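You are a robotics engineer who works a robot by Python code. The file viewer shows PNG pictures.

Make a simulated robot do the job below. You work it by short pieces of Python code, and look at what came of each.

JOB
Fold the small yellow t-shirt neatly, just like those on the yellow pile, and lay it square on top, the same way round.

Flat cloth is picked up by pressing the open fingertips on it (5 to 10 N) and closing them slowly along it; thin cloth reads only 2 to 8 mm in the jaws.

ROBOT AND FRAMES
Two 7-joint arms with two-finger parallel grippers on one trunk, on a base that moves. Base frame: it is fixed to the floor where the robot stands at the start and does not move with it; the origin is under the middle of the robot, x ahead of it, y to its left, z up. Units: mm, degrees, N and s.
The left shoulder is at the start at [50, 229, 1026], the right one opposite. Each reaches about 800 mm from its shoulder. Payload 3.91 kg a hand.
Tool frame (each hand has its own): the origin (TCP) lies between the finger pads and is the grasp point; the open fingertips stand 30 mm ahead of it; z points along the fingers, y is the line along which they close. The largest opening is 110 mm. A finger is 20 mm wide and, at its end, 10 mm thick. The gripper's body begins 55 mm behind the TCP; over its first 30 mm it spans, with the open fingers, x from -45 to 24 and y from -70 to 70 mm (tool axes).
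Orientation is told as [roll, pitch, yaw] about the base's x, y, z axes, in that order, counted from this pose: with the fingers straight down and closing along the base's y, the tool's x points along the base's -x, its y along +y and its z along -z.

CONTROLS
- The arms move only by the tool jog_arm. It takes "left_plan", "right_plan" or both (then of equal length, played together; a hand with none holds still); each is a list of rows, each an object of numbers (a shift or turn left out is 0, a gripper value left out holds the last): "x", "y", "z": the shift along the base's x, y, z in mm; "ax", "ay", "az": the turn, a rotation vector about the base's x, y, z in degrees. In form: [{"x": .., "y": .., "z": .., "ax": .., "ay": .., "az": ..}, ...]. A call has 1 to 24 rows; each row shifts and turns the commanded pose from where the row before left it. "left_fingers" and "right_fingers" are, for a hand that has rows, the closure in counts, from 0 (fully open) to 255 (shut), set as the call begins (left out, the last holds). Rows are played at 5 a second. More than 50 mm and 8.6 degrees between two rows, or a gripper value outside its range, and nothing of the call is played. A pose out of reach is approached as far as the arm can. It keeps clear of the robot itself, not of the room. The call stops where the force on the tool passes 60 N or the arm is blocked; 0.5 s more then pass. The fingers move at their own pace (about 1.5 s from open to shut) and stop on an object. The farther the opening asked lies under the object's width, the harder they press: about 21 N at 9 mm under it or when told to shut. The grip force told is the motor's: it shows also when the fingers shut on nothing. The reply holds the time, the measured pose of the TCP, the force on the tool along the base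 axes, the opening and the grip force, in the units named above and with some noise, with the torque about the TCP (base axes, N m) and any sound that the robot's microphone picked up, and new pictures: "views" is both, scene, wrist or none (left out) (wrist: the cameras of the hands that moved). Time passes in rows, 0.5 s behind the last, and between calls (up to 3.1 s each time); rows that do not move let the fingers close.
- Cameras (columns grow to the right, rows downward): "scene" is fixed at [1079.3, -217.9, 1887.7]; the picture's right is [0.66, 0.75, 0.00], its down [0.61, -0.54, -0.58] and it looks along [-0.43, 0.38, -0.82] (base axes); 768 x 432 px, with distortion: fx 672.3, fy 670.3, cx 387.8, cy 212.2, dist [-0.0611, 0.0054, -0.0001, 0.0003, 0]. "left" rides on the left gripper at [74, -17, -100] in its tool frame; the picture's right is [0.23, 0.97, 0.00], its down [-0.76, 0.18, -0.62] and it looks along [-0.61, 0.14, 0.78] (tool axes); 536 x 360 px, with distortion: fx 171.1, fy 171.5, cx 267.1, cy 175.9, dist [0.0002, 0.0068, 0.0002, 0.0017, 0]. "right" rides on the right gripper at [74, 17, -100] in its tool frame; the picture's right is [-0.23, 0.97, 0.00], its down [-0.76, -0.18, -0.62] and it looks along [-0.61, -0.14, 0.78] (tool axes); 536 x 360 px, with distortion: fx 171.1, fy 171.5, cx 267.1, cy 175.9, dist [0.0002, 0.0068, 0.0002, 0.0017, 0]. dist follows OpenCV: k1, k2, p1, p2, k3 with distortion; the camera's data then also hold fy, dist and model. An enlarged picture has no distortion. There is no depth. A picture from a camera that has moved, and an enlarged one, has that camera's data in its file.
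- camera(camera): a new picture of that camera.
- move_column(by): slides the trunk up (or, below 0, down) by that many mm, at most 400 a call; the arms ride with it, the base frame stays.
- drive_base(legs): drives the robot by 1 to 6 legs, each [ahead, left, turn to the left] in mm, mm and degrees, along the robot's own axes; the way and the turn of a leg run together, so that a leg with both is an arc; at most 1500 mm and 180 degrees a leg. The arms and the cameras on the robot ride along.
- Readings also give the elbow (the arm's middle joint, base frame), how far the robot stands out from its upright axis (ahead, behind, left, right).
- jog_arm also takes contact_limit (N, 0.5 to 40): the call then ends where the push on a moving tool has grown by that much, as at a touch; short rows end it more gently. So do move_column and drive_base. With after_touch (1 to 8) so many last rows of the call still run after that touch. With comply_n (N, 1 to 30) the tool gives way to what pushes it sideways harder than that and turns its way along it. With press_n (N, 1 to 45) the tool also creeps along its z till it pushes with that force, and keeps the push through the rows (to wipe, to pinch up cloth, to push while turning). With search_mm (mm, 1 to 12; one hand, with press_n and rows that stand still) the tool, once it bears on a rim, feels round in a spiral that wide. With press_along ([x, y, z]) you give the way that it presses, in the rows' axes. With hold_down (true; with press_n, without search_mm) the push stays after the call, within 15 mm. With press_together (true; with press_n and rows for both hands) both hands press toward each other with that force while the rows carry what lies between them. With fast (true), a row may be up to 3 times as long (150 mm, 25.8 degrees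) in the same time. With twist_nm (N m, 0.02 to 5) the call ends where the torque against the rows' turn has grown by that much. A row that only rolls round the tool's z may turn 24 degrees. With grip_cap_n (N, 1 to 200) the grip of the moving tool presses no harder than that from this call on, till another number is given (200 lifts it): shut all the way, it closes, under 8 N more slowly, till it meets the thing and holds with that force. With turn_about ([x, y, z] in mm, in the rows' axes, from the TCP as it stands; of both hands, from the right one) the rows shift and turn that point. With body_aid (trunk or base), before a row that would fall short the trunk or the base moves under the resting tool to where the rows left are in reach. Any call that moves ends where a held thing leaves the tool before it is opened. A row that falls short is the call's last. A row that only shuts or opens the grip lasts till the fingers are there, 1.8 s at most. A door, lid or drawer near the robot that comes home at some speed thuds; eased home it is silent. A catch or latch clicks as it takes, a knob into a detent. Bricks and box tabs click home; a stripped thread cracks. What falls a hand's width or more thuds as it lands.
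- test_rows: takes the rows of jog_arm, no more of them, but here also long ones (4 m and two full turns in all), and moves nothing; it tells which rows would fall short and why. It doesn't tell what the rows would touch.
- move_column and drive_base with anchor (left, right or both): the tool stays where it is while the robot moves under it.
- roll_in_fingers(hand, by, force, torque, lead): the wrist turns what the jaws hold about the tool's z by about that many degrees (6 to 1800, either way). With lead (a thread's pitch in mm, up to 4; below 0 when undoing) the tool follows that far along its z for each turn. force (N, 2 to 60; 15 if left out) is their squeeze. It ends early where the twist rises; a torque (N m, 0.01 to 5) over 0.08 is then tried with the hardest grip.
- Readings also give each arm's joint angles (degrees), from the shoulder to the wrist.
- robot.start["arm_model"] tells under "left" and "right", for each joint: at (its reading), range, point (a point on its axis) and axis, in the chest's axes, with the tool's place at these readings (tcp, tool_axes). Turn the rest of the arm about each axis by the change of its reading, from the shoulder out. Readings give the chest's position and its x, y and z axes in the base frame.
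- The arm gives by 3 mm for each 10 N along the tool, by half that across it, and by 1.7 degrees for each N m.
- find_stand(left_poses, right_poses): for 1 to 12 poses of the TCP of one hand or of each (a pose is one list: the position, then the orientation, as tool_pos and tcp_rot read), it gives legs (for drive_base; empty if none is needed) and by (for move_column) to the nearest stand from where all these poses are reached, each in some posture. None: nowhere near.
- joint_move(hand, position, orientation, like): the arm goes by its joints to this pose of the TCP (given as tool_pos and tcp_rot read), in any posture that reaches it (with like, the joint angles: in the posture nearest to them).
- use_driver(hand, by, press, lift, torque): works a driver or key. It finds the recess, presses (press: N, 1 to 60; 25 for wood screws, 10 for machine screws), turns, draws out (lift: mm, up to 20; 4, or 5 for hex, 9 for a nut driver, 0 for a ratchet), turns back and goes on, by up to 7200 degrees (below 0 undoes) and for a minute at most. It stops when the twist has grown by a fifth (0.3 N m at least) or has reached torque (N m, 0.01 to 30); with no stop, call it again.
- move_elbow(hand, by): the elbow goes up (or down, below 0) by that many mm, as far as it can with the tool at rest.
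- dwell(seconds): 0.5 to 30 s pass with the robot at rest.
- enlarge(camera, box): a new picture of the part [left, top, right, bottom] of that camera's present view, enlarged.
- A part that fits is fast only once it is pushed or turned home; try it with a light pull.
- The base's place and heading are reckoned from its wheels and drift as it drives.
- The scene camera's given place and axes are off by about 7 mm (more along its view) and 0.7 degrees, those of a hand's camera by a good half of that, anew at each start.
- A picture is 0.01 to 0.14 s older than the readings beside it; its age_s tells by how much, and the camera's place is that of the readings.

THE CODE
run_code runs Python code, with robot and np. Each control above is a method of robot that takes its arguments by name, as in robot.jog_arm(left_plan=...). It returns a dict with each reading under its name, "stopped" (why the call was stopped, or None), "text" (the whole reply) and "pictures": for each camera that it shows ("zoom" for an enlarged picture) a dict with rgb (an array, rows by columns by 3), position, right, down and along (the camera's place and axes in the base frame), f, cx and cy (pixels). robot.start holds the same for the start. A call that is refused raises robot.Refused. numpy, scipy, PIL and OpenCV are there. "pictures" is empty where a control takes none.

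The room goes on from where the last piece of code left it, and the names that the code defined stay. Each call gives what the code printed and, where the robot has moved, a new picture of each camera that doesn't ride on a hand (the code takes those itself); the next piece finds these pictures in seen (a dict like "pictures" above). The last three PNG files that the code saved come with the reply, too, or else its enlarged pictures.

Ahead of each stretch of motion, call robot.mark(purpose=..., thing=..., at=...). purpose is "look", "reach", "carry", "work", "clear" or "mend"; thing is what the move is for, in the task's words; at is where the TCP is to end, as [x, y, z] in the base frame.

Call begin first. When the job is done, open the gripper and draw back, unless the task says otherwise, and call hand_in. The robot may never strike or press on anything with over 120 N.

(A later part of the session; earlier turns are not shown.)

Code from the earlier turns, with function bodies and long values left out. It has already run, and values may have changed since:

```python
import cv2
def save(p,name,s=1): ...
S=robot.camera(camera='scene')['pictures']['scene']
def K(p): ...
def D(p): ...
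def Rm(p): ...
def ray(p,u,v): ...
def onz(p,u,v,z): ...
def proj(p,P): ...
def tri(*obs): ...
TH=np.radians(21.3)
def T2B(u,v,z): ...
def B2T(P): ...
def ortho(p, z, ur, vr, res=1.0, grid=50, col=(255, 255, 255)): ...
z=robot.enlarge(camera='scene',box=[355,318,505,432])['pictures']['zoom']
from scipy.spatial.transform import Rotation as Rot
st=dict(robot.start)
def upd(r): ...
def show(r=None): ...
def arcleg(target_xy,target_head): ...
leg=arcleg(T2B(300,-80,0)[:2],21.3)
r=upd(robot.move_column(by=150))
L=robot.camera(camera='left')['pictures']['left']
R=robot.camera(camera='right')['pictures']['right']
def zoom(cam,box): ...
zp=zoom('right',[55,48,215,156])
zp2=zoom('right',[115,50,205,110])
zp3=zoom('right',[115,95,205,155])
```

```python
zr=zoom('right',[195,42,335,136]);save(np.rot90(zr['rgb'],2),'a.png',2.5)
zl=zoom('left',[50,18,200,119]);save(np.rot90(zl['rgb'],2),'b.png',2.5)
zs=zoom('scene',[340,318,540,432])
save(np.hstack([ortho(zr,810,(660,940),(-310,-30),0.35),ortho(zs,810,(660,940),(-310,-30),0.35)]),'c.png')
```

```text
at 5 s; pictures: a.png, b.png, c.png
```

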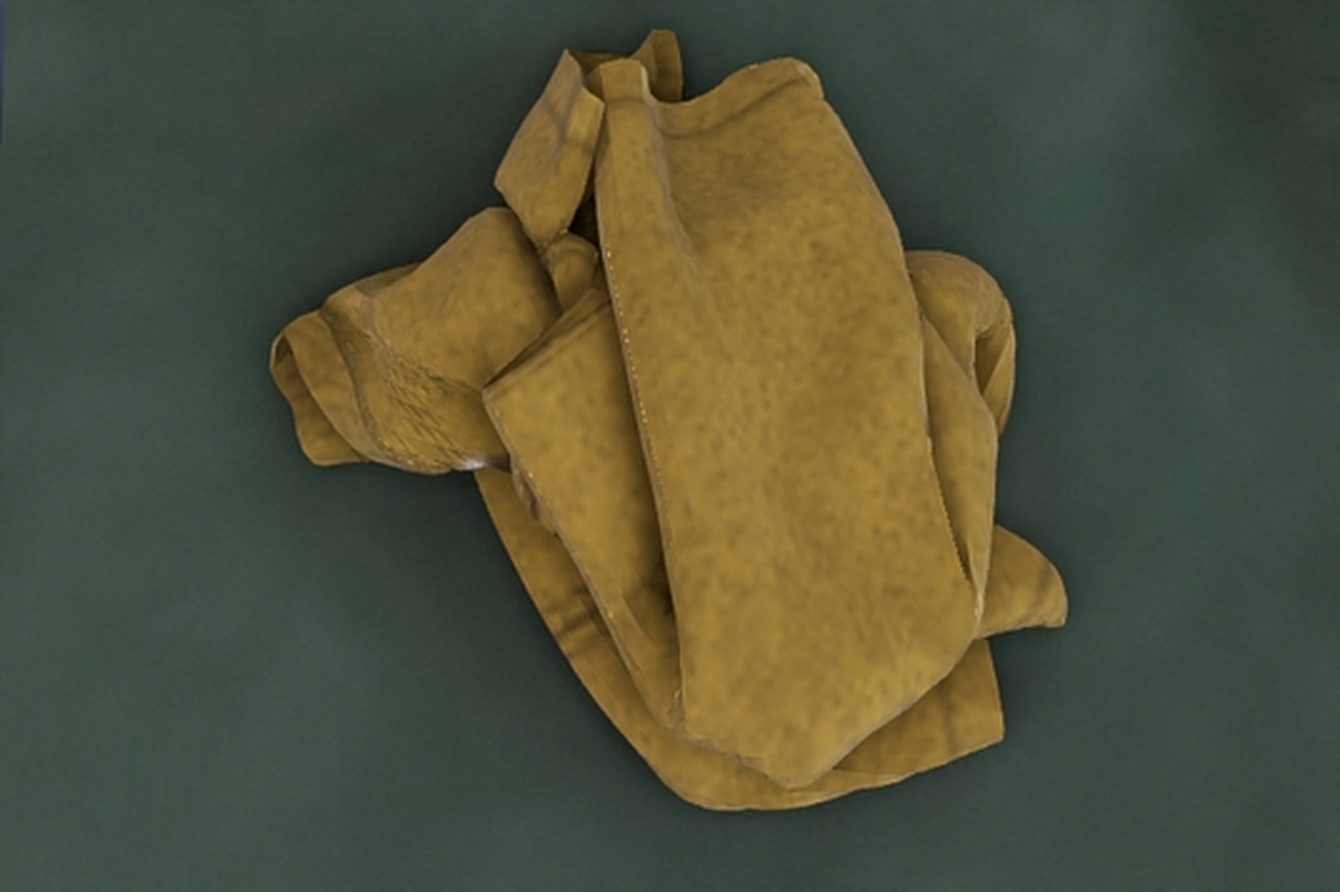

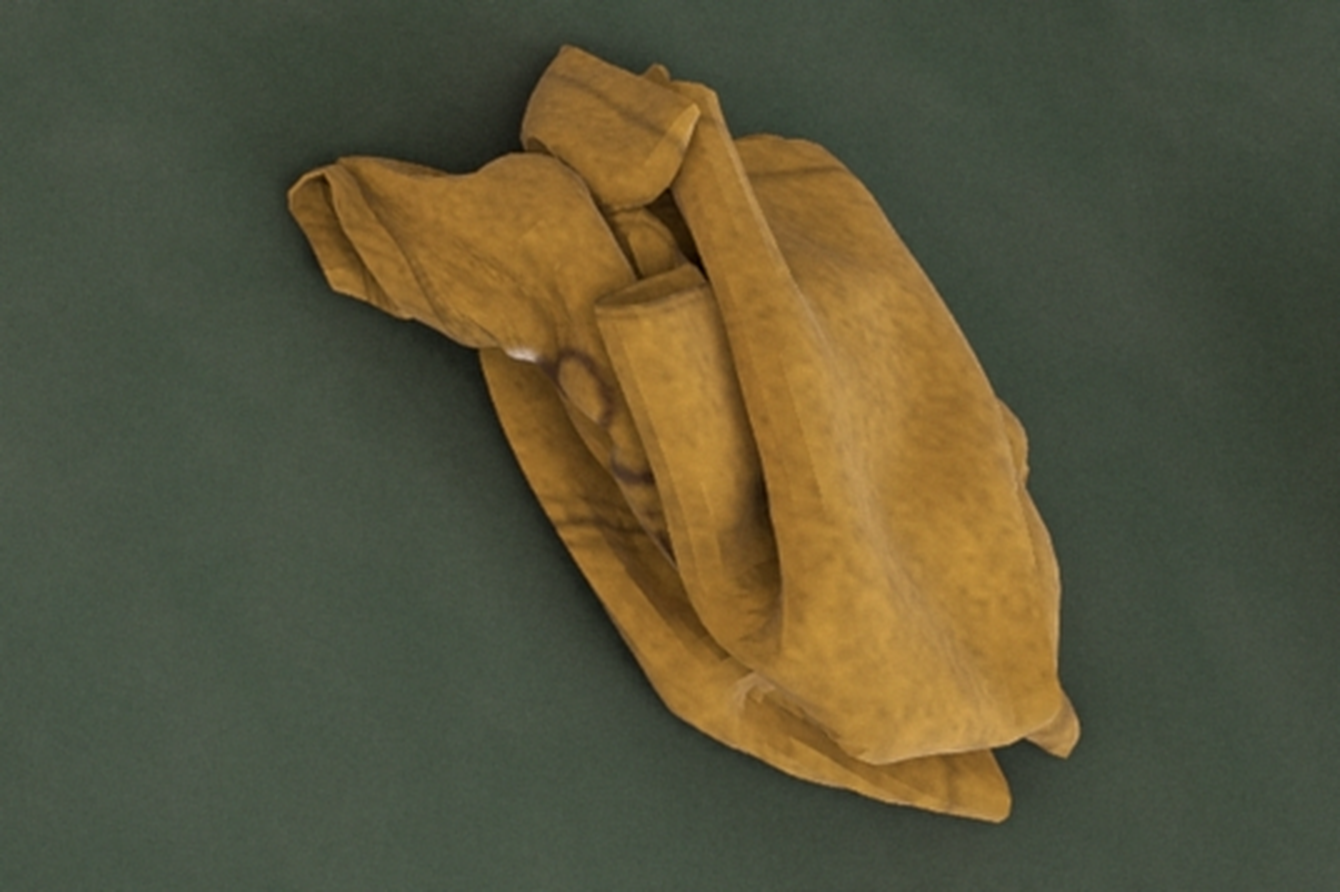

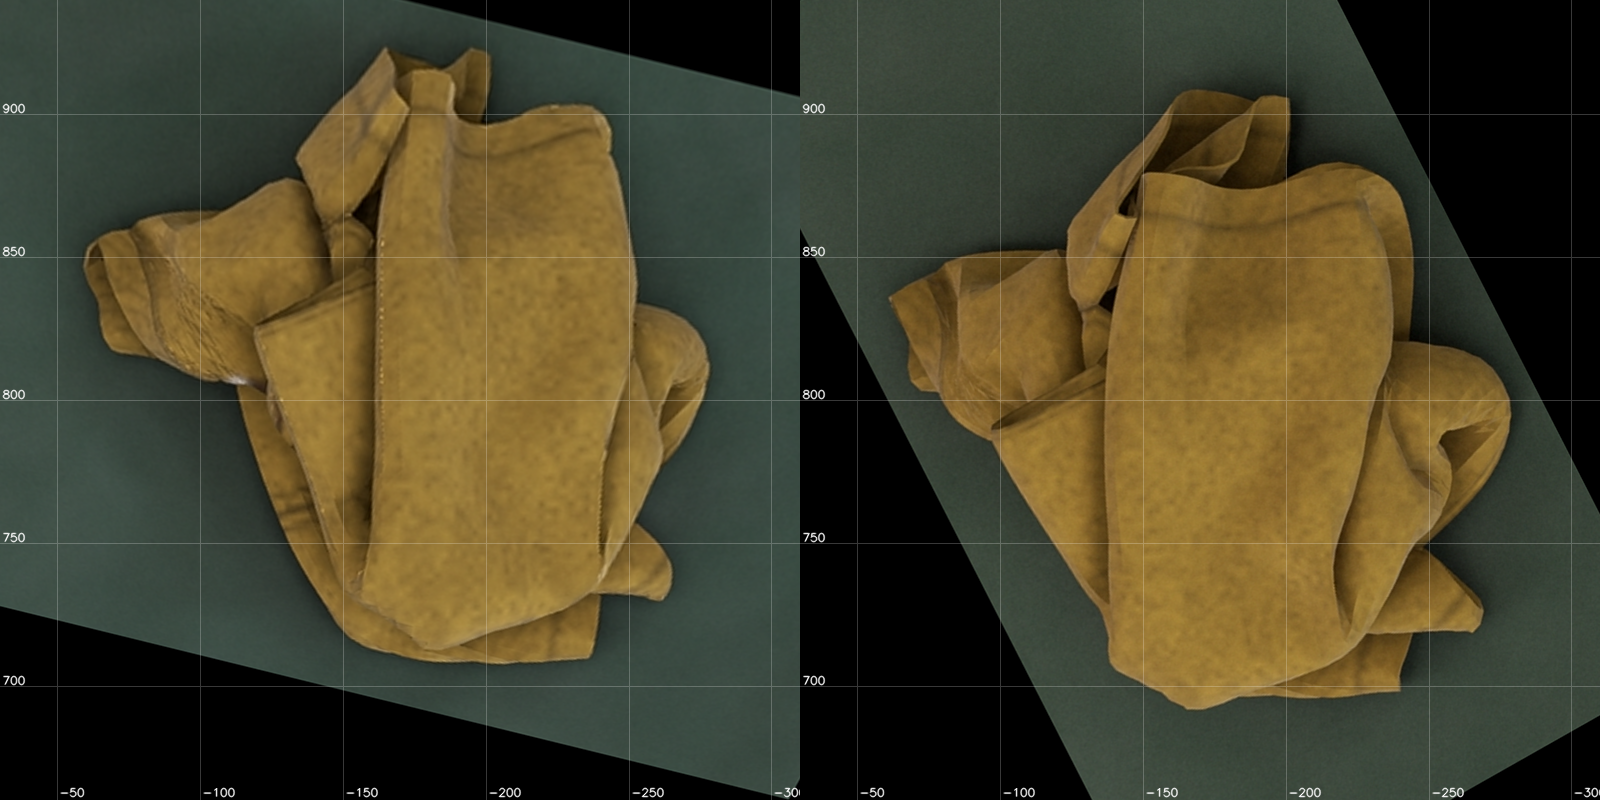

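```python
def unrot(p,X,Y,s):
    h,w=p['rgb'].shape[:2]; return (p,w-1-((X+.5)/s-.5),h-1-((Y+.5)/s-.5))
def oo(p,u,v,z):
    q=proj(p,T2B(u,v,z))[0]; return (p,q[0],q[1])
feats={'sleevecorner':((1003,739),(1008,819),(698.5,-239.5)),'opening':((484,390),(596,308),(790,-97)),'tip':((1065,625),(1068,756),(719,-265)),'collarlow':((316,465),(331,290),(804,-68))}
for k,(a,b,c) in feats.items():
    X,e=tri(unrot(zr,*a,2.5),unrot(zl,*b,2.5));X2,e2=tri(unrot(zr,*a,2.5),oo(zs,*c,810))
    print(k,B2T(X).round(1),np.round(e,1),'| R+S',B2T(X2).round(1),np.round(e2,1),'| S at that z',B2T(onz(*oo(zs,*c,810),X[2])).round(1))
X,e=tri((L,250,175.5),(R,399,156));print('far-left corner',B2T(X),e,B2T(onz(S,665,257.5,X[2])))
S=robot.camera(camera='scene')['pictures']['scene']
R0m=np.array([[-1,0,0],[0,1,0],[0,0,-1.]])
def toolR(rpy): return Rot.from_euler('xyz',rpy,degrees=True).as_matrix()@R0m
def tips(h):
    Rr=toolR(st[h+'_tcp_rot']);P=np.array(st[h+'_tool_pos']);g=st[h+'_finger_gap']/2
    return [P+Rr@np.array([sx*10,sy*(g+t),30]) for sy in(-1,1) for sx in(-1,1) for t in (0,10)]
zz=zoom('scene',[370,180,500,280]);im=zz['rgb'].copy()
for q in proj(zz,tips('right')): cv2.circle(im,(int(q[0]),int(q[1])),2,(255,0,0),-1)
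save(im,'a.png',1.5)
save(np.vstack([ortho(R,800,(480,1150),(-950,300),1.2),ortho(L,800,(480,1150),(-950,300),1.2)]),'b.png')
```

```text
sleevecorner [ 711.5 -235.   814.3] [1.8 1.8] | R+S [ 704.5 -238.1  812.8] [5.9 5.9] | S at that z [ 699.4 -241.   814.3]
opening [ 812.9 -121.2  862.8] [0.7 0.7] | R+S [ 803.1 -125.7  881.2] [5.8 5.8] | S at that z [ 796.6 -121.5  862.8]
tip [ 731.8 -261.7  809.7] [1.9 1.9] | R+S [ 724.6 -263.6  812.9] [5.6 5.6] | S at that z [ 718.9 -265.   809.7]
collarlow [818.7 -68.8 804.7] [0. 0.] | R+S [809.2 -75.2 831.4] [4.2 4.2] | S at that z [803.3 -65.5 804.7]
far-left corner [1130.02155601  249.63117496  787.18560368] [np.float64(5.833477591974975), np.float64(5.833477591974837)] [1097.83061359  247.10550154  787.18560368]
at 5 s; pictures: a.png, b.png
```

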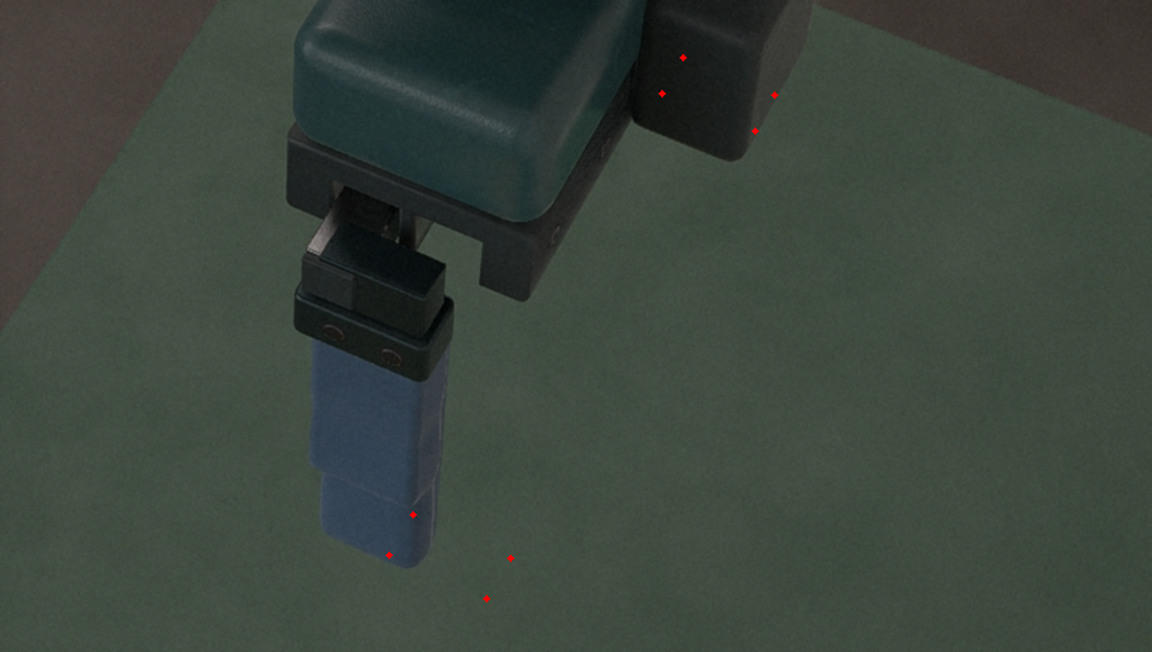

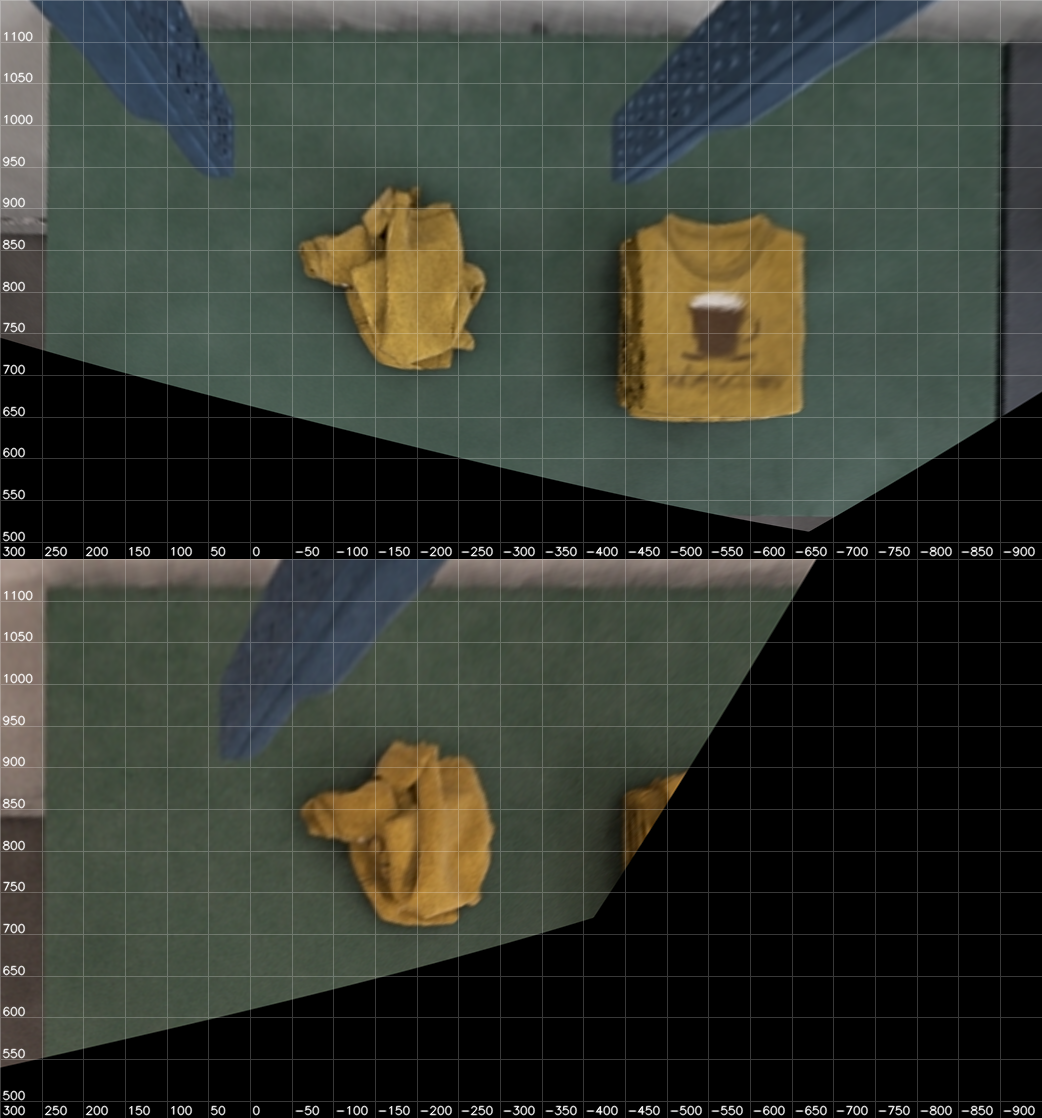

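```python
from scipy.spatial.transform import Slerp
from scipy.interpolate import PchipInterpolator, CubicSpline
RT=Rot.from_euler('z',TH).as_matrix()
def ori(yaw=0,tu=0,tv=0):
    # fingers lean by tu towards +u and tv towards +v (rotation vector), yaw about the tool
    Rt=Rot.from_rotvec(np.radians([tv,-tu,0])).as_matrix()
    return RT@Rt@Rot.from_euler('z',yaw,degrees=True).as_matrix()@R0m
def pose(u,v,z,yaw=0,tu=0,tv=0): return (T2B(u,v,z),ori(yaw,tu,tv))
def tp(u,v,z,yaw=0,tu=0,tv=0):
    # pose given by the middle of the fingertips
    Rr=ori(yaw,tu,tv); return (T2B(u,v,z)-30*Rr[:,2],Rr)
def cur(h): return (np.array(st[h+'_tool_pos'],float),toolR(st[h+'_tcp_rot']))
def tip(h):
    P,Rr=cur(h); return B2T(P+30*Rr[:,2])
def rpy(Rr): return Rot.from_matrix(Rr@R0m.T).as_euler('xyz',degrees=True)
def cnt(g): return int(np.clip(round(255*(1-g/110)),0,255))
def mkrows(wl=None,wr=None,mm=45,deg=8,ease=True,n=None,start=None):
    W={h:w for h,w in(('left',wl),('right',wr)) if w is not None}
    m=max(len(w) for w in W.values());s=np.linspace(0,1,60*m+1);C={}
    for h,w in W.items():
        w=[(start or {}).get(h) or cur(h)]+list(w);k=np.linspace(0,1,len(w))
        tipsP=np.array([p+30*r[:,2] for p,r in w])
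        Rs=Slerp(k,Rot.from_matrix([r for p,r in w]))
        C[h]=(PchipInterpolator(k,tipsP),Rs)
    def ev(h,s):
        r=C[h][1](np.clip(s,0,1));return C[h][0](s)-30*r.as_matrix()[:,:,2],r
    cost=np.zeros(len(s)-1)
    for h in C:
        P,r=ev(h,s)
        cost=np.maximum(cost,np.maximum(np.linalg.norm(np.diff(P,axis=0),axis=1)/mm,np.degrees((r[1:]*r[:-1].inv()).magnitude())/deg))
    c=np.r_[0,np.cumsum(cost+1e-9)]
    if n is None: n=max(1,int(np.ceil(c[-1]+(1.0 if ease and c[-1]>1.5 else 0))))
    wgt=np.ones(n)
    if ease and n>=3: wgt[0]=wgt[-1]=.5
    ss=np.interp(np.r_[0,np.cumsum(wgt)]/wgt.sum()*c[-1],c,s);out={}
    for h in C:
        P,r=ev(h,ss);dP=np.diff(P,axis=0);dr=np.degrees((r[1:]*r[:-1].inv()).as_rotvec())
        out[h+'_plan']=[dict(zip(('x','y','z','ax','ay','az'),map(lambda t:round(float(t),2),[*a,*b]))) for a,b in zip(dP,dr)]
    return out
def test(wl=None,wr=None,**k):
    rows=mkrows(wl,wr,**k);n=len(next(iter(rows.values())))
    if n>24: k=dict(k,n=24,ease=False);rows=mkrows(wl,wr,**k)
    r=robot.test_rows(**rows);print(n,'rows:',r['text']);return r
def go(wl=None,wr=None,gl=None,gr=None,mm=45,deg=8,ease=True,n=None,hold=0,quiet=False,**kw):
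    rows=mkrows(wl,wr,mm,deg,ease,n)
    for k in rows: rows[k]+=[{'x':0}]*hold
    N=len(next(iter(rows.values())));nc=int(np.ceil(N/24));cut=np.linspace(0,N,nc+1).round().astype(int)
    for a,b in zip(cut[:-1],cut[1:]):
        args={k:v[a:b] for k,v in rows.items()}
        if gl is not None: args['left_fingers']=cnt(gl)
        if gr is not None: args['right_fingers']=cnt(gr)
        r=upd(robot.jog_arm(**args,**kw))
        if r['stopped']: break
    extra=[l for l in r['text'].split('\n') if l.split(':')[0] not in KNOWN]
    if extra: print(extra)
    if not quiet: show(r)
    return r
KNOWN=set(robot.start.keys())
def mark(p,thing,ps): robot.mark(purpose=p,thing=thing,at=[round(float(t),1) for t in ps[0]])
SH='small yellow t-shirt'
for k,(a,b) in {'collartip':((272,357),(290,197)),'collar arch':((330,296),(340,159)),'seamB':((555,630),(555,522)),'white':((478,463),(522,355))}.items():
    X,e=tri(unrot(zr,*a,2.5),unrot(zl,*b,2.5));print(k,B2T(X).round(1),np.round(e,1))
wl=[tp(800,20,1050,55,10,-5),tp(838,-80,900,90,12,-8)]
wr=[tp(730,-330,1150,0),tp(690,-400,1100,0)]
test(wl,wr)
test(wl+[tp(838,-80,803,90,12,-8),tp(820,-100,1000,80,12,-8),tp(800,-40,1270,0,20,0)],None)
```

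```text
collartip [850.  -59.3 803.1] [1.5 1.5]
collar arch [865.3 -78.2 804.5] [0.6 0.6]
seamB [ 762.  -127.5  808.5] [0.2 0.2]
white [ 803.6 -115.2  829.5] [0.9 0.9]
13 rows: left hand would fall short: row 8, 9, 10, 11, 12, 13 (row 8: joint 1, 2 at its end (1 is at the shoulder); short by 25.0 mm and 5.0 degrees; another posture of the arm reaches the last pose; with body_aid the robot looks for a place from which the rows are in reach)
30 rows: left hand would fall short: row 6, 7, 8, 9, 10, 11, 12, 13, 14, 15, 16, 17, 18, 19, 20, 21, 22, 23, 24 (row 6: joint 1, 2 at its end (1 is at the shoulder); short by 17.0 mm and 4.0 degrees; another posture of the arm reaches the last pose; with body_aid the robot looks for a place from which the rows are in reach)
at 5 s; pictures: scene
```

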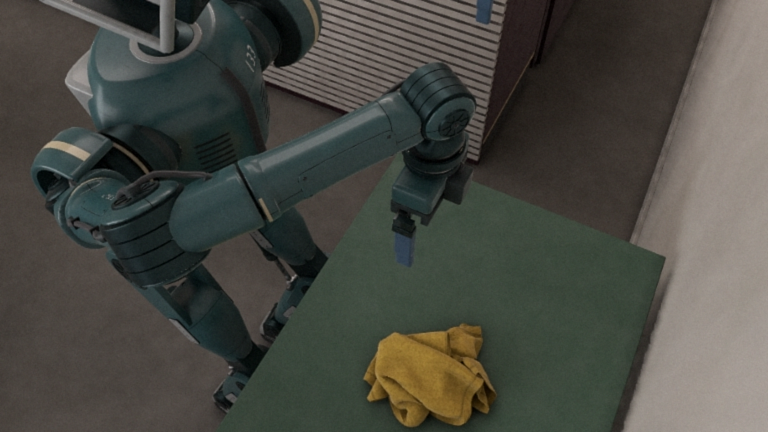

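```python
from scipy.optimize import least_squares
AM=robot.start['arm_model']
def fk(h,q,full=False):
    m=AM[h];Rr=np.eye(3);t=np.zeros(3);pts=[]
    for i in range(7):
        a=np.array(m['axis'][i]);a=a/np.linalg.norm(a);p=np.array(m['point'][i]);pts.append(Rr@p+t)
        Ri=Rot.from_rotvec(a*np.radians(q[i]-m['at'][i])).as_matrix()
        t=Rr@(p-Ri@p)+t;Rr=Rr@Ri
    P=Rr@np.array(m['tcp'])+t;A=Rr@np.array(m['tool_axes']).T
    Cx=np.array(st['chest axes']).T;c=np.array(st['chest position'])
    if full: return Cx@P+c,Cx@A,[Cx@p+c for p in pts]
    return Cx@P+c,Cx@A
def ik(h,ps,q0,w=0.02,elb=None):
    lo,hi=np.array(AM[h]['range']).T
    def f(q):
        P,A,pts=fk(h,q,True)
        e=[(P-ps[0]),np.degrees(Rot.from_matrix(A@ps[1].T).as_rotvec())*3,w*(q-q0),0.15*np.maximum(0,np.abs(q-(lo+hi)/2)-((hi-lo)/2-20))]
        if elb is not None: e.append([0.02*(pts[3][2]-elb)])
        return np.concatenate(e)
    s=least_squares(f,np.clip(q0,lo+1,hi-1),bounds=(lo,hi),max_nfev=60)
    P,A,pts=fk(h,s.x,True);return s.x,np.linalg.norm(P-ps[0]),B2T(pts[3])
for h in('left','right'):
    P,A=fk(h,st[h+'_joint angles']);print(P-cur(h)[0],np.abs(A-cur(h)[1]).max())
rng=np.random.default_rng(0)
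for h,ps in(('left',tp(750,50,900,0)),('right',tp(750,-200,900,0))):
    lo,hi=np.array(AM[h]['range']).T;sols=[]
    for i in range(25):
        q,e,el=ik(h,ps,rng.uniform(lo,hi),w=0.0,elb=1170)
        if e<2 and not any(np.abs(q-s).max()<15 for s in sols): sols.append(q);print(h,q.round(),el.round())
```

```text
[-0.20403287  0.08189719  0.21301762] 0.0016127730664783628
[-0.29781495 -0.10471235 -0.05781657] 0.001888669843263952
left [  89.   35.  -99.  101.  -92.   81. -114.] [ 614.  313. 1170.]
left [ 89.  35. -99. 101.  88. -81.  66.] [ 614.  313. 1170.]
right [ 90.  34. -99. 100.  88. -81.  66.] [ 613. -463. 1170.]
right [  90.   34.  -99.  100.  -92.   81. -114.] [ 613. -463. 1170.]
at 5 s; pictures: none, as the robot has not moved
```

```python
QB=np.array([90,35,-99,100,88,-81,0.])
def jm(h,ps,like=None):
    q,e,el=ik(h,ps,QB if like is None else like,elb=1150);print(h,'aim',q.round(),round(e,1),el.round())
    r=upd(robot.joint_move(hand=h,position=[float(x) for x in ps[0]],orientation=[float(x) for x in rpy(ps[1])],like=[float(x) for x in q]));show(r);return r
pr=tp(700,-370,1110,90,5,20)
pl=tp(835,-72,930,-90,12,-10)
for h,p in(('right',pr),('left',pl),('left',tp(838,-80,803,-90,12,-10)),('left',tp(800,-40,1270,-180,20,0)),('left',tp(960,-30,1250,-180,45,0)),('left',tp(600,-30,810,-180,20,0))):
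    q,e,el=ik(h,p,QB,elb=1150);print(h,q.round(),round(e,1),el.round())
mark('reach',SH,pr);jm('right',pr)
mark('reach',SH,pl);jm('left',pl)
L=robot.camera(camera='left')['pictures']['left'];R=robot.camera(camera='right')['pictures']['right']
save(np.rot90(L['rgb'],2),'l.png',2);save(np.rot90(R['rgb'],2),'r.png',2)
```

```text
right [ 94.  73. -68. 108. 113. -97. -49.] 0.0 [ 453. -596. 1191.]
left [ 86.  18. -91.  84.  79. -74. -23.] 0.0 [ 647.  231. 1155.]
left [  85.   11. -113.   74.   84.  -51.  -22.] 0.0 [ 653.  194. 1139.]
left [ 121.   12.  -77.   71.   95. -108. -119.] 0.1 [ 609.  200. 1336.]
left [  98.    5.  -54.   62.   43.  -96. -137.] 0.0 [ 652.  163. 1232.]
left [  88.   13. -125.  129.   47.  -76.  -52.] 0.0 [ 653.  205. 1154.]
right aim [ 94.  73. -68. 108. 113. -97. -49.] 0.0 [ 453. -596. 1191.]
stopped: None t 9.7 {}
left T [ 706.4  231.7 1295.3] rot [0.2, -0.2, 21.1] F [0.1, 0.3, -0.1] gap 110.0 gf 0.0 elb [ 440.  345. 1403.] q [ -19.  139.   40.   84.  136. -103.   26.]
right T [ 697.6 -380.4 1137.9] rot [-5.0, -19.9, 112.3] F [0.2, 0.2, 0.0] gap 110.0 gf 0.0 elb [ 454. -595. 1191.] q [ 94.  73. -68. 108. 112. -98. -49.]
left aim [ 86.  18. -90.  84.  79. -74. -23.] 0.0 [ 647.  231. 1155.]
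stopped: None t 15.1 {}
left T [829.2 -66.7 959.2] rot [12.2, -9.8, -69.8] F [0.1, 0.0, 0.2] gap 110.0 gf 0.1 elb [ 647.  230. 1148.] q [ 85.  18. -89.  84.  78. -75. -24.]
right T [ 698.  -380.1 1138.3] rot [-5.2, -19.9, 112.4] F [-0.1, 0.0, -0.2] gap 110.0 gf 0.1 elb [ 455. -595. 1188.] q [ 94.  72. -68. 108. 113. -98. -49.]
at 15 s; pictures: scene, l.png, r.png
```

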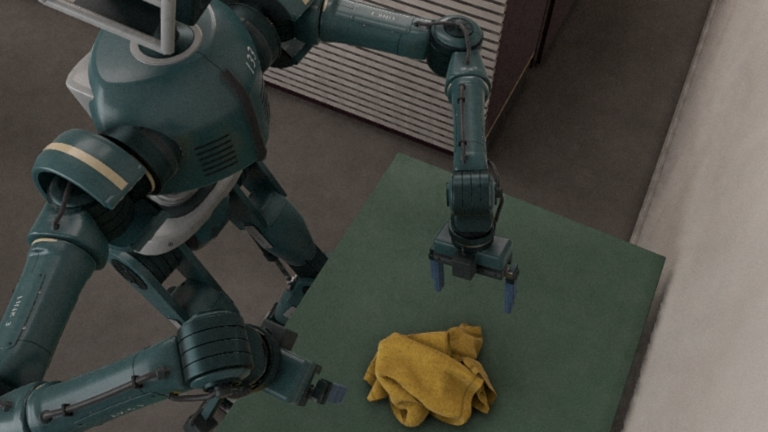

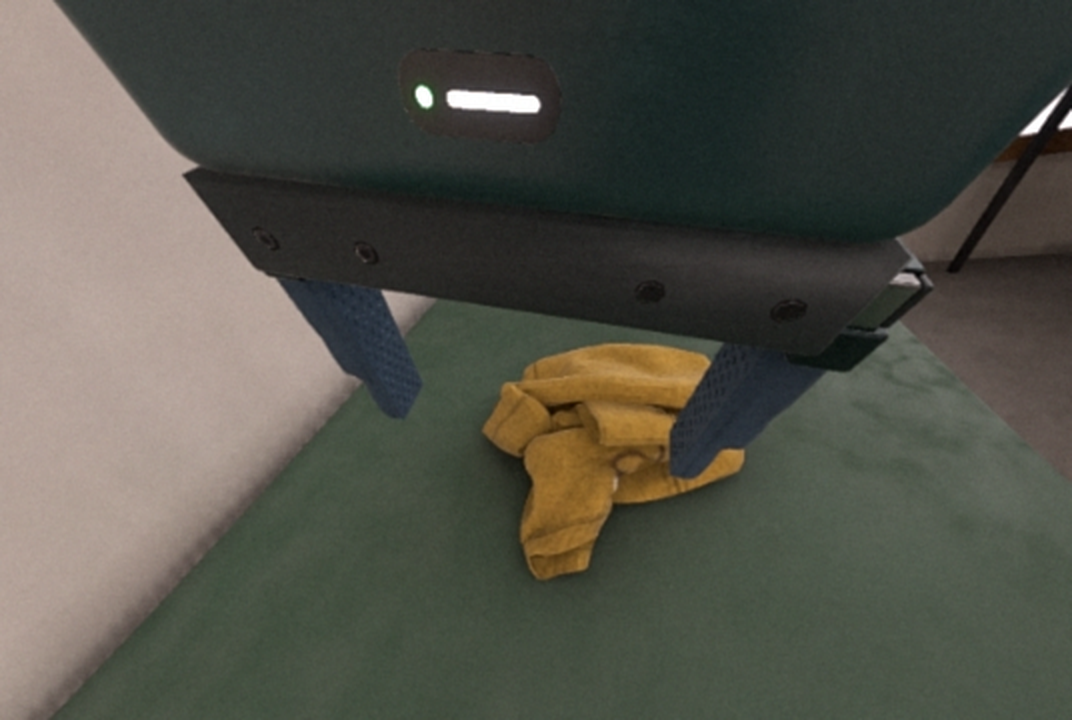

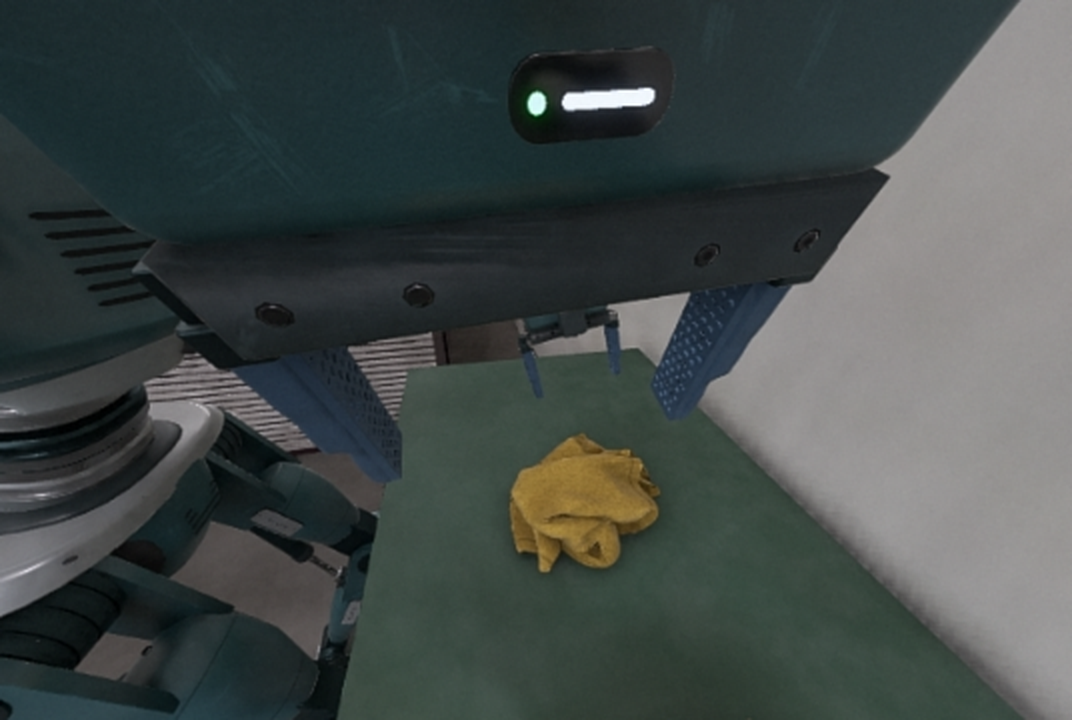

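```python
def zoomw(cam,p,pts,margin=8,aspect=None):
    q=proj(p,pts);H,W=p['rgb'].shape[:2];a=W/H
    x0,y0=np.nanmin(q,0)-margin;x1,y1=np.nanmax(q,0)+margin
    w=max(x1-x0,(y1-y0)*a);w=min(w,W);h=w/a;cx=(x0+x1)/2;cy=(y0+y1)/2
    x0=np.clip(cx-w/2,0,W-w);y0=np.clip(cy-h/2,0,H-h)
    return zoom(cam,[x0,y0,x0+w,y0+h])
zl2=zoom('left',[150,60,350,195]);save(np.rot90(zl2['rgb'],2),'a.png',2.5)
zr2=zoom('right',[175,65,325,165]);save(np.rot90(zr2['rgb'],2),'b.png',2.5)
zz=zoom('scene',[410,250,540,323]);im=zz['rgb'].copy()
for q in proj(zz,tips('left')): cv2.circle(im,(int(round(q[0])),int(round(q[1]))),2,(255,0,0),-1)
save(im,'c.png',1.5);print(proj(zz,tips('left'))*1.5, zz['f'])
```

```text
[[ 369.66742     389.02858611]
 [ 319.96875843  373.81355725]
 [ 413.0404305   315.1013637 ]
 [ 363.75302487  300.34147535]
 [ 942.61375049  564.43361071]
 [ 997.21188687  581.14859246]
 [ 980.93001415  485.16482601]
 [1035.01597969  501.36171855]] 3950.9
at 15 s; pictures: a.png, b.png, c.png
```

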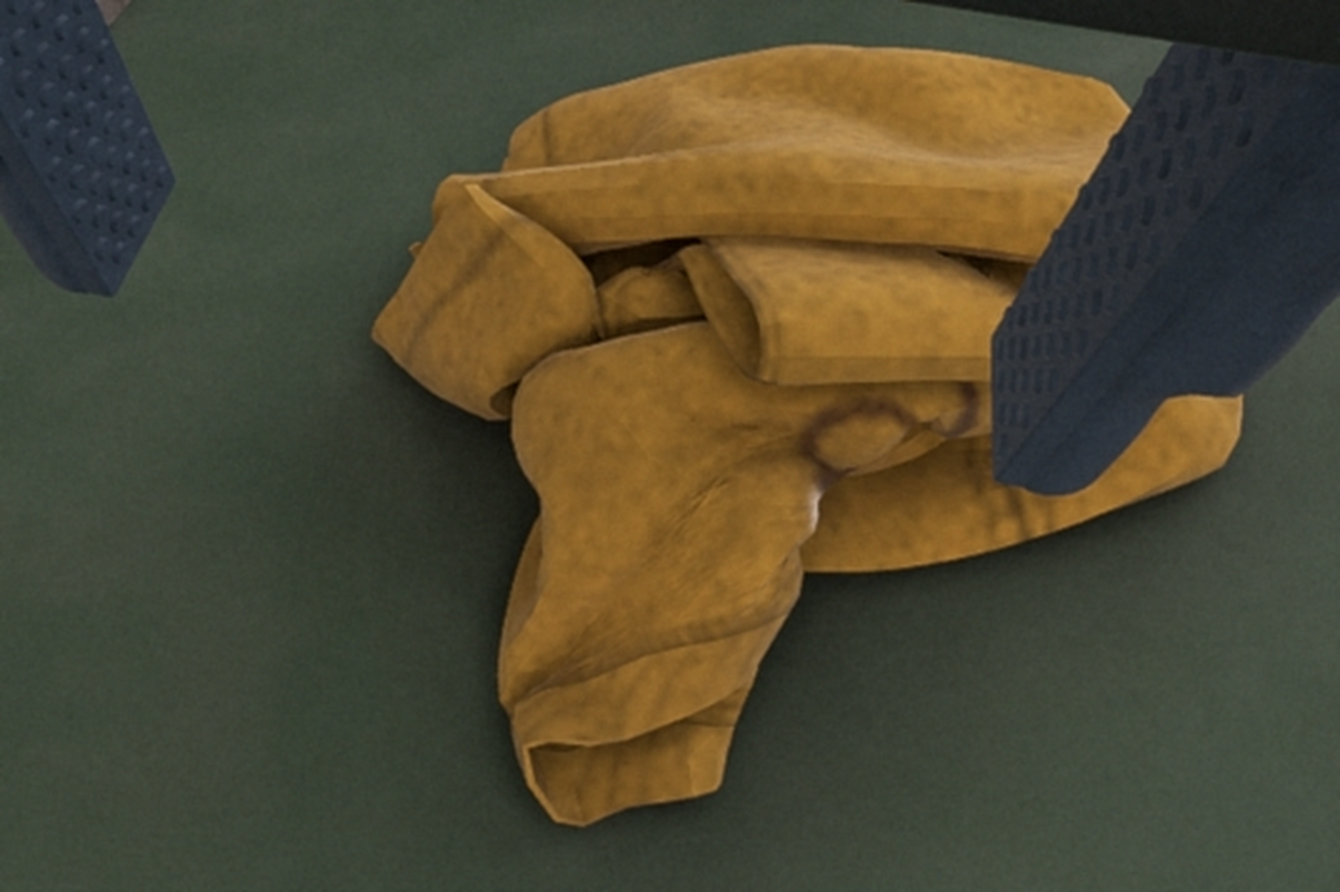

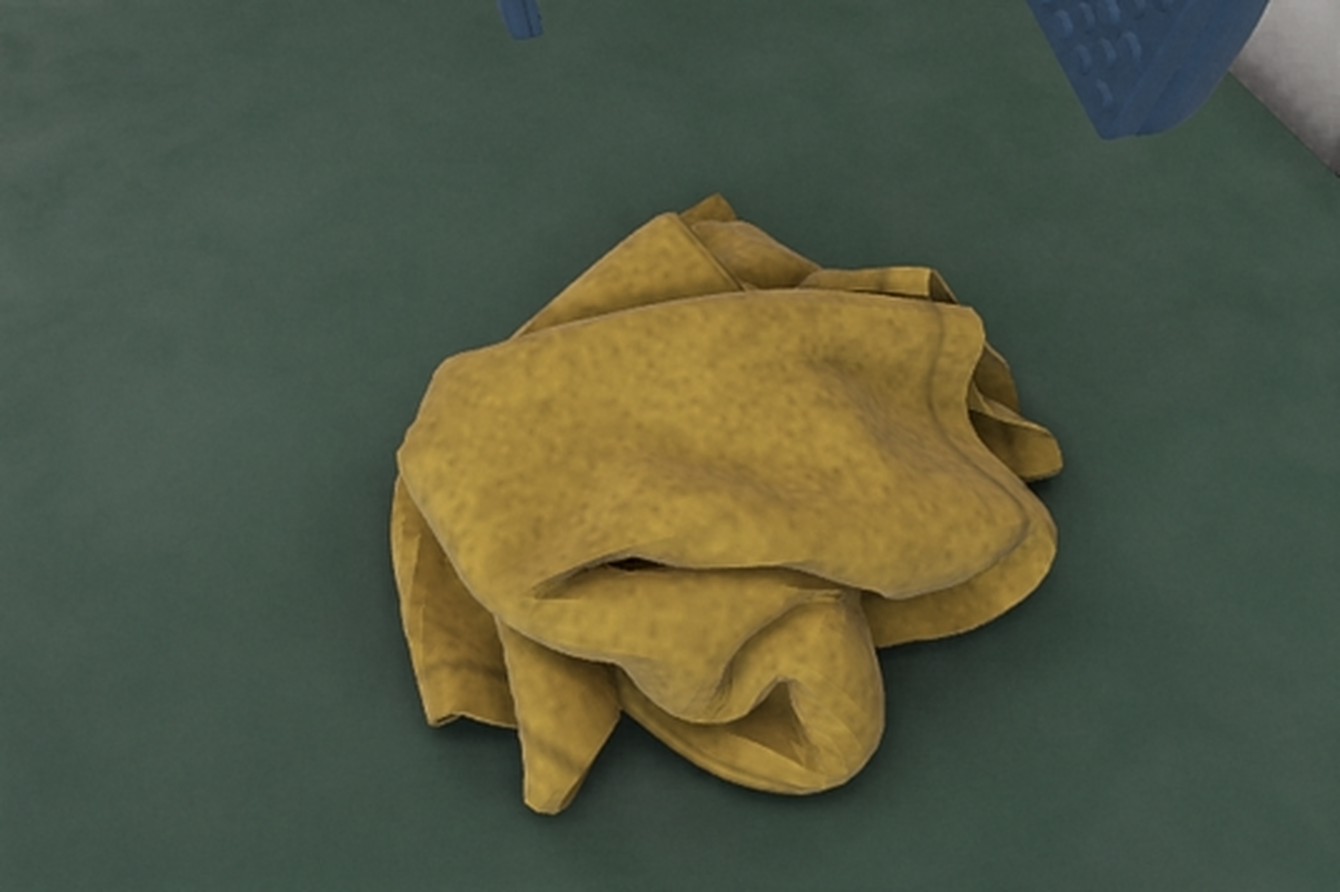

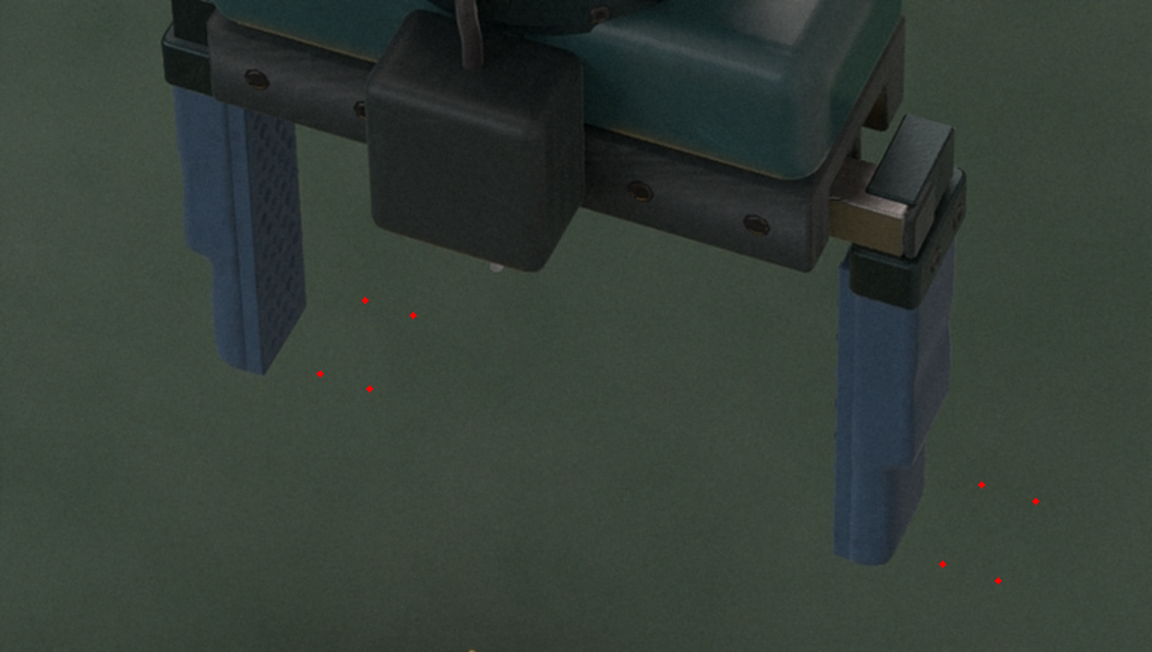

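```python
SOFF=T2B(14.5,6.5,0)
def fixS(p):
    p=dict(p);p['position']=np.array(p['position'])+SOFF;return p
def scene(box=None):
    return fixS(robot.camera(camera='scene')['pictures']['scene'] if box is None else zoom('scene',box))
for k,(a,b) in {'collartip':((272,357),(580,826)),'collarlow':((316,465),(718,793))}.items():
    X,e=tri(unrot(zr,*a,2.5),unrot(zl2,*b,2.5));print(k,B2T(X).round(1),np.round(e,1))
pg=tp(836,-80,818,-90,0,-10)
mark('reach',SH,tp(836,-80,802,-90,0,-10))
go([tp(836,-76,870,-90,3,-10),pg],gl=80,mm=30)
r=upd(robot.jog_arm(left_plan=[{'z':-3}]*9+[{'z':1.5}],contact_limit=4,after_touch=1));show(r);print(r['text'][:300]);print(tip('left'))
L=robot.camera(camera='left')['pictures']['left'];save(np.rot90(L['rgb'],2),'l.png',2)
```

```text
collartip [853.7 -56.3 786.2] [2.9 2.9]
collarlow [823.5 -66.6 786.7] [0.6 0.6]
["left joints allow a turn about the tool's z of: [130.0, -210.0]"]
stopped: None t 16.6 {}
left T [836.  -75.  846.2] rot [-0.2, -10.4, -68.6] F [-0.3, -0.1, 0.1] gap 80.0 gf 0.0 elb [ 645.  183. 1090.] q [ 74.   9. -90.  61.  84. -72. -38.]
right T [ 698.  -380.1 1137.8] rot [-5.1, -19.9, 112.4] F [-0.2, 0.1, 0.0] gap 110.0 gf 0.0 elb [ 454. -595. 1190.] q [ 94.  73. -68. 108. 112. -98. -49.]
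stopped: None t 19.2 {}
left T [835.4 -74.7 832.7] rot [-0.1, -10.4, -68.6] F [0.0, 0.0, 0.1] gap 80.0 gf 0.1 elb [ 643.  181. 1083.] q [ 73.   9. -90.  60.  83. -71. -39.]
right T [ 698.  -380.1 1138.2] rot [-5.2, -19.9, 112.4] F [-0.1, 0.3, 0.0] gap 110.0 gf 0.0 elb [ 454. -595. 1190.] q [ 94.  73. -68. 108. 112. -98. -49.]
clock: 19.2
left_tool_pos: [805.5, 233.9, 832.7]
left_tcp_rot: [-0.1, -10.4, -68.6]
left_ft_force: [0.0, 0.0, 0.1]
left_wrist_torque: [0.0, 0.0, 0.0]
left_finger_gap: 80.0
left_grip_force: 0.1
left_joint angles: [72.6, 8.9, -90.5, 59.9, 83.2, -70.6, -39.0]
left_elbow: [533.0, 402.2, 1083.1]
right_to
[835.3988388  -80.09193726 803.19290082]
at 19 s; pictures: scene, l.png
```

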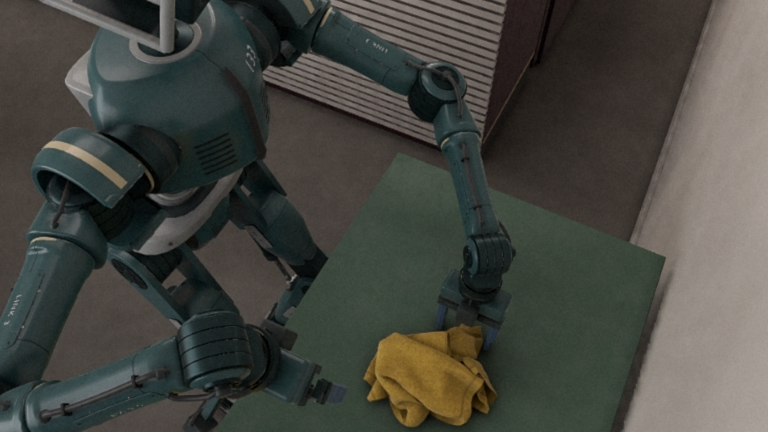

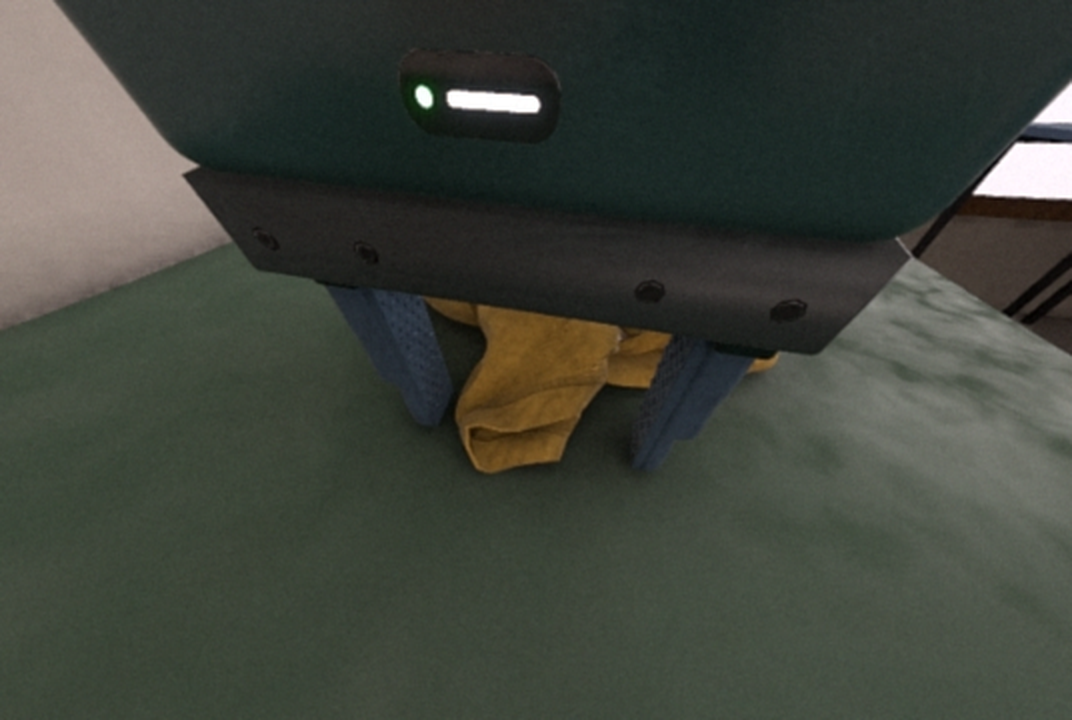

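```python
print([l for l in r['text'].split('\n') if l.split(':')[0] not in KNOWN], [k for k in r if k not in KNOWN])
r=upd(robot.jog_arm(left_plan=[{'x':0}],left_fingers=255));show(r)
wl=[tp(830,-100,930,-95,3,-10),tp(825,-110,1090,-130,12,-6),tp(830,-60,1275,-180,30,0)]
test(wl)
```

```text
["left joints allow a turn about the tool's z of: [130.0, -210.0]", 'a touch in row 8; it went on from row 10'] ["left joints allow a turn about the tool's z of", 'a touch in row 8; it went on from row 10']
stopped: None t 24.3 {}
left T [835.6 -74.8 833.2] rot [-0.1, -10.4, -68.6] F [0.1, 0.0, 0.6] gap 8.0 gf 3.4 elb [ 643.  181. 1083.] q [ 73.   9. -90.  60.  83. -71. -39.]
right T [ 698.  -380.2 1138.1] rot [-5.2, -19.9, 112.4] F [-0.1, 0.1, 0.0] gap 110.0 gf 0.0 elb [ 454. -595. 1190.] q [ 94.  73. -68. 108. 112. -98. -49.]
16 rows: every row is in reach
at 24 s; pictures: scene
```

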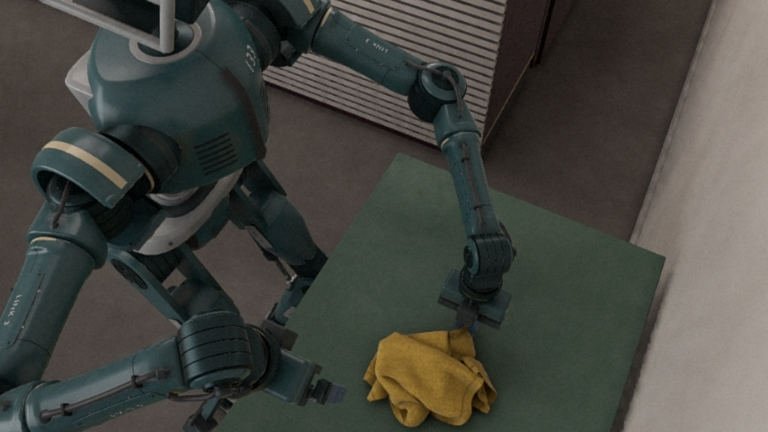

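```python
wl=[tp(830,-100,930,-90,3,-10),tp(825,-110,1090,-95,12,-6),tp(840,-70,1280,-105,30,0)]
mark('work',SH,wl[-1])
go(wl,mm=35)
R=robot.camera(camera='right')['pictures']['right'];save(np.rot90(R['rgb'],2),'r.png',2)
L=robot.camera(camera='left')['pictures']['left'];save(np.rot90(L['rgb'],2),'l.png',2)
zs=scene([300,130,768,432]);save(zs,'s.png',1.8)
```

```text
["left joints allow a turn about the tool's z of: [120.0, -220.0]"]
stopped: None t 27.8 {}
left T [ 824.9  -69.9 1305.3] rot [29.1, 7.7, -81.7] F [0.2, -0.3, -0.8] gap 7.7 gf 2.5 elb [ 612.  171. 1337.] q [ 121.    7.  -78.   66.   86. -101.  -46.]
right T [ 698.  -380.3 1138. ] rot [-5.1, -19.9, 112.4] F [0.0, 0.0, -0.1] gap 110.0 gf 0.1 elb [ 454. -595. 1190.] q [ 94.  73. -68. 108. 112. -98. -49.]
at 30 s; pictures: scene, r.png, l.png, s.png
```

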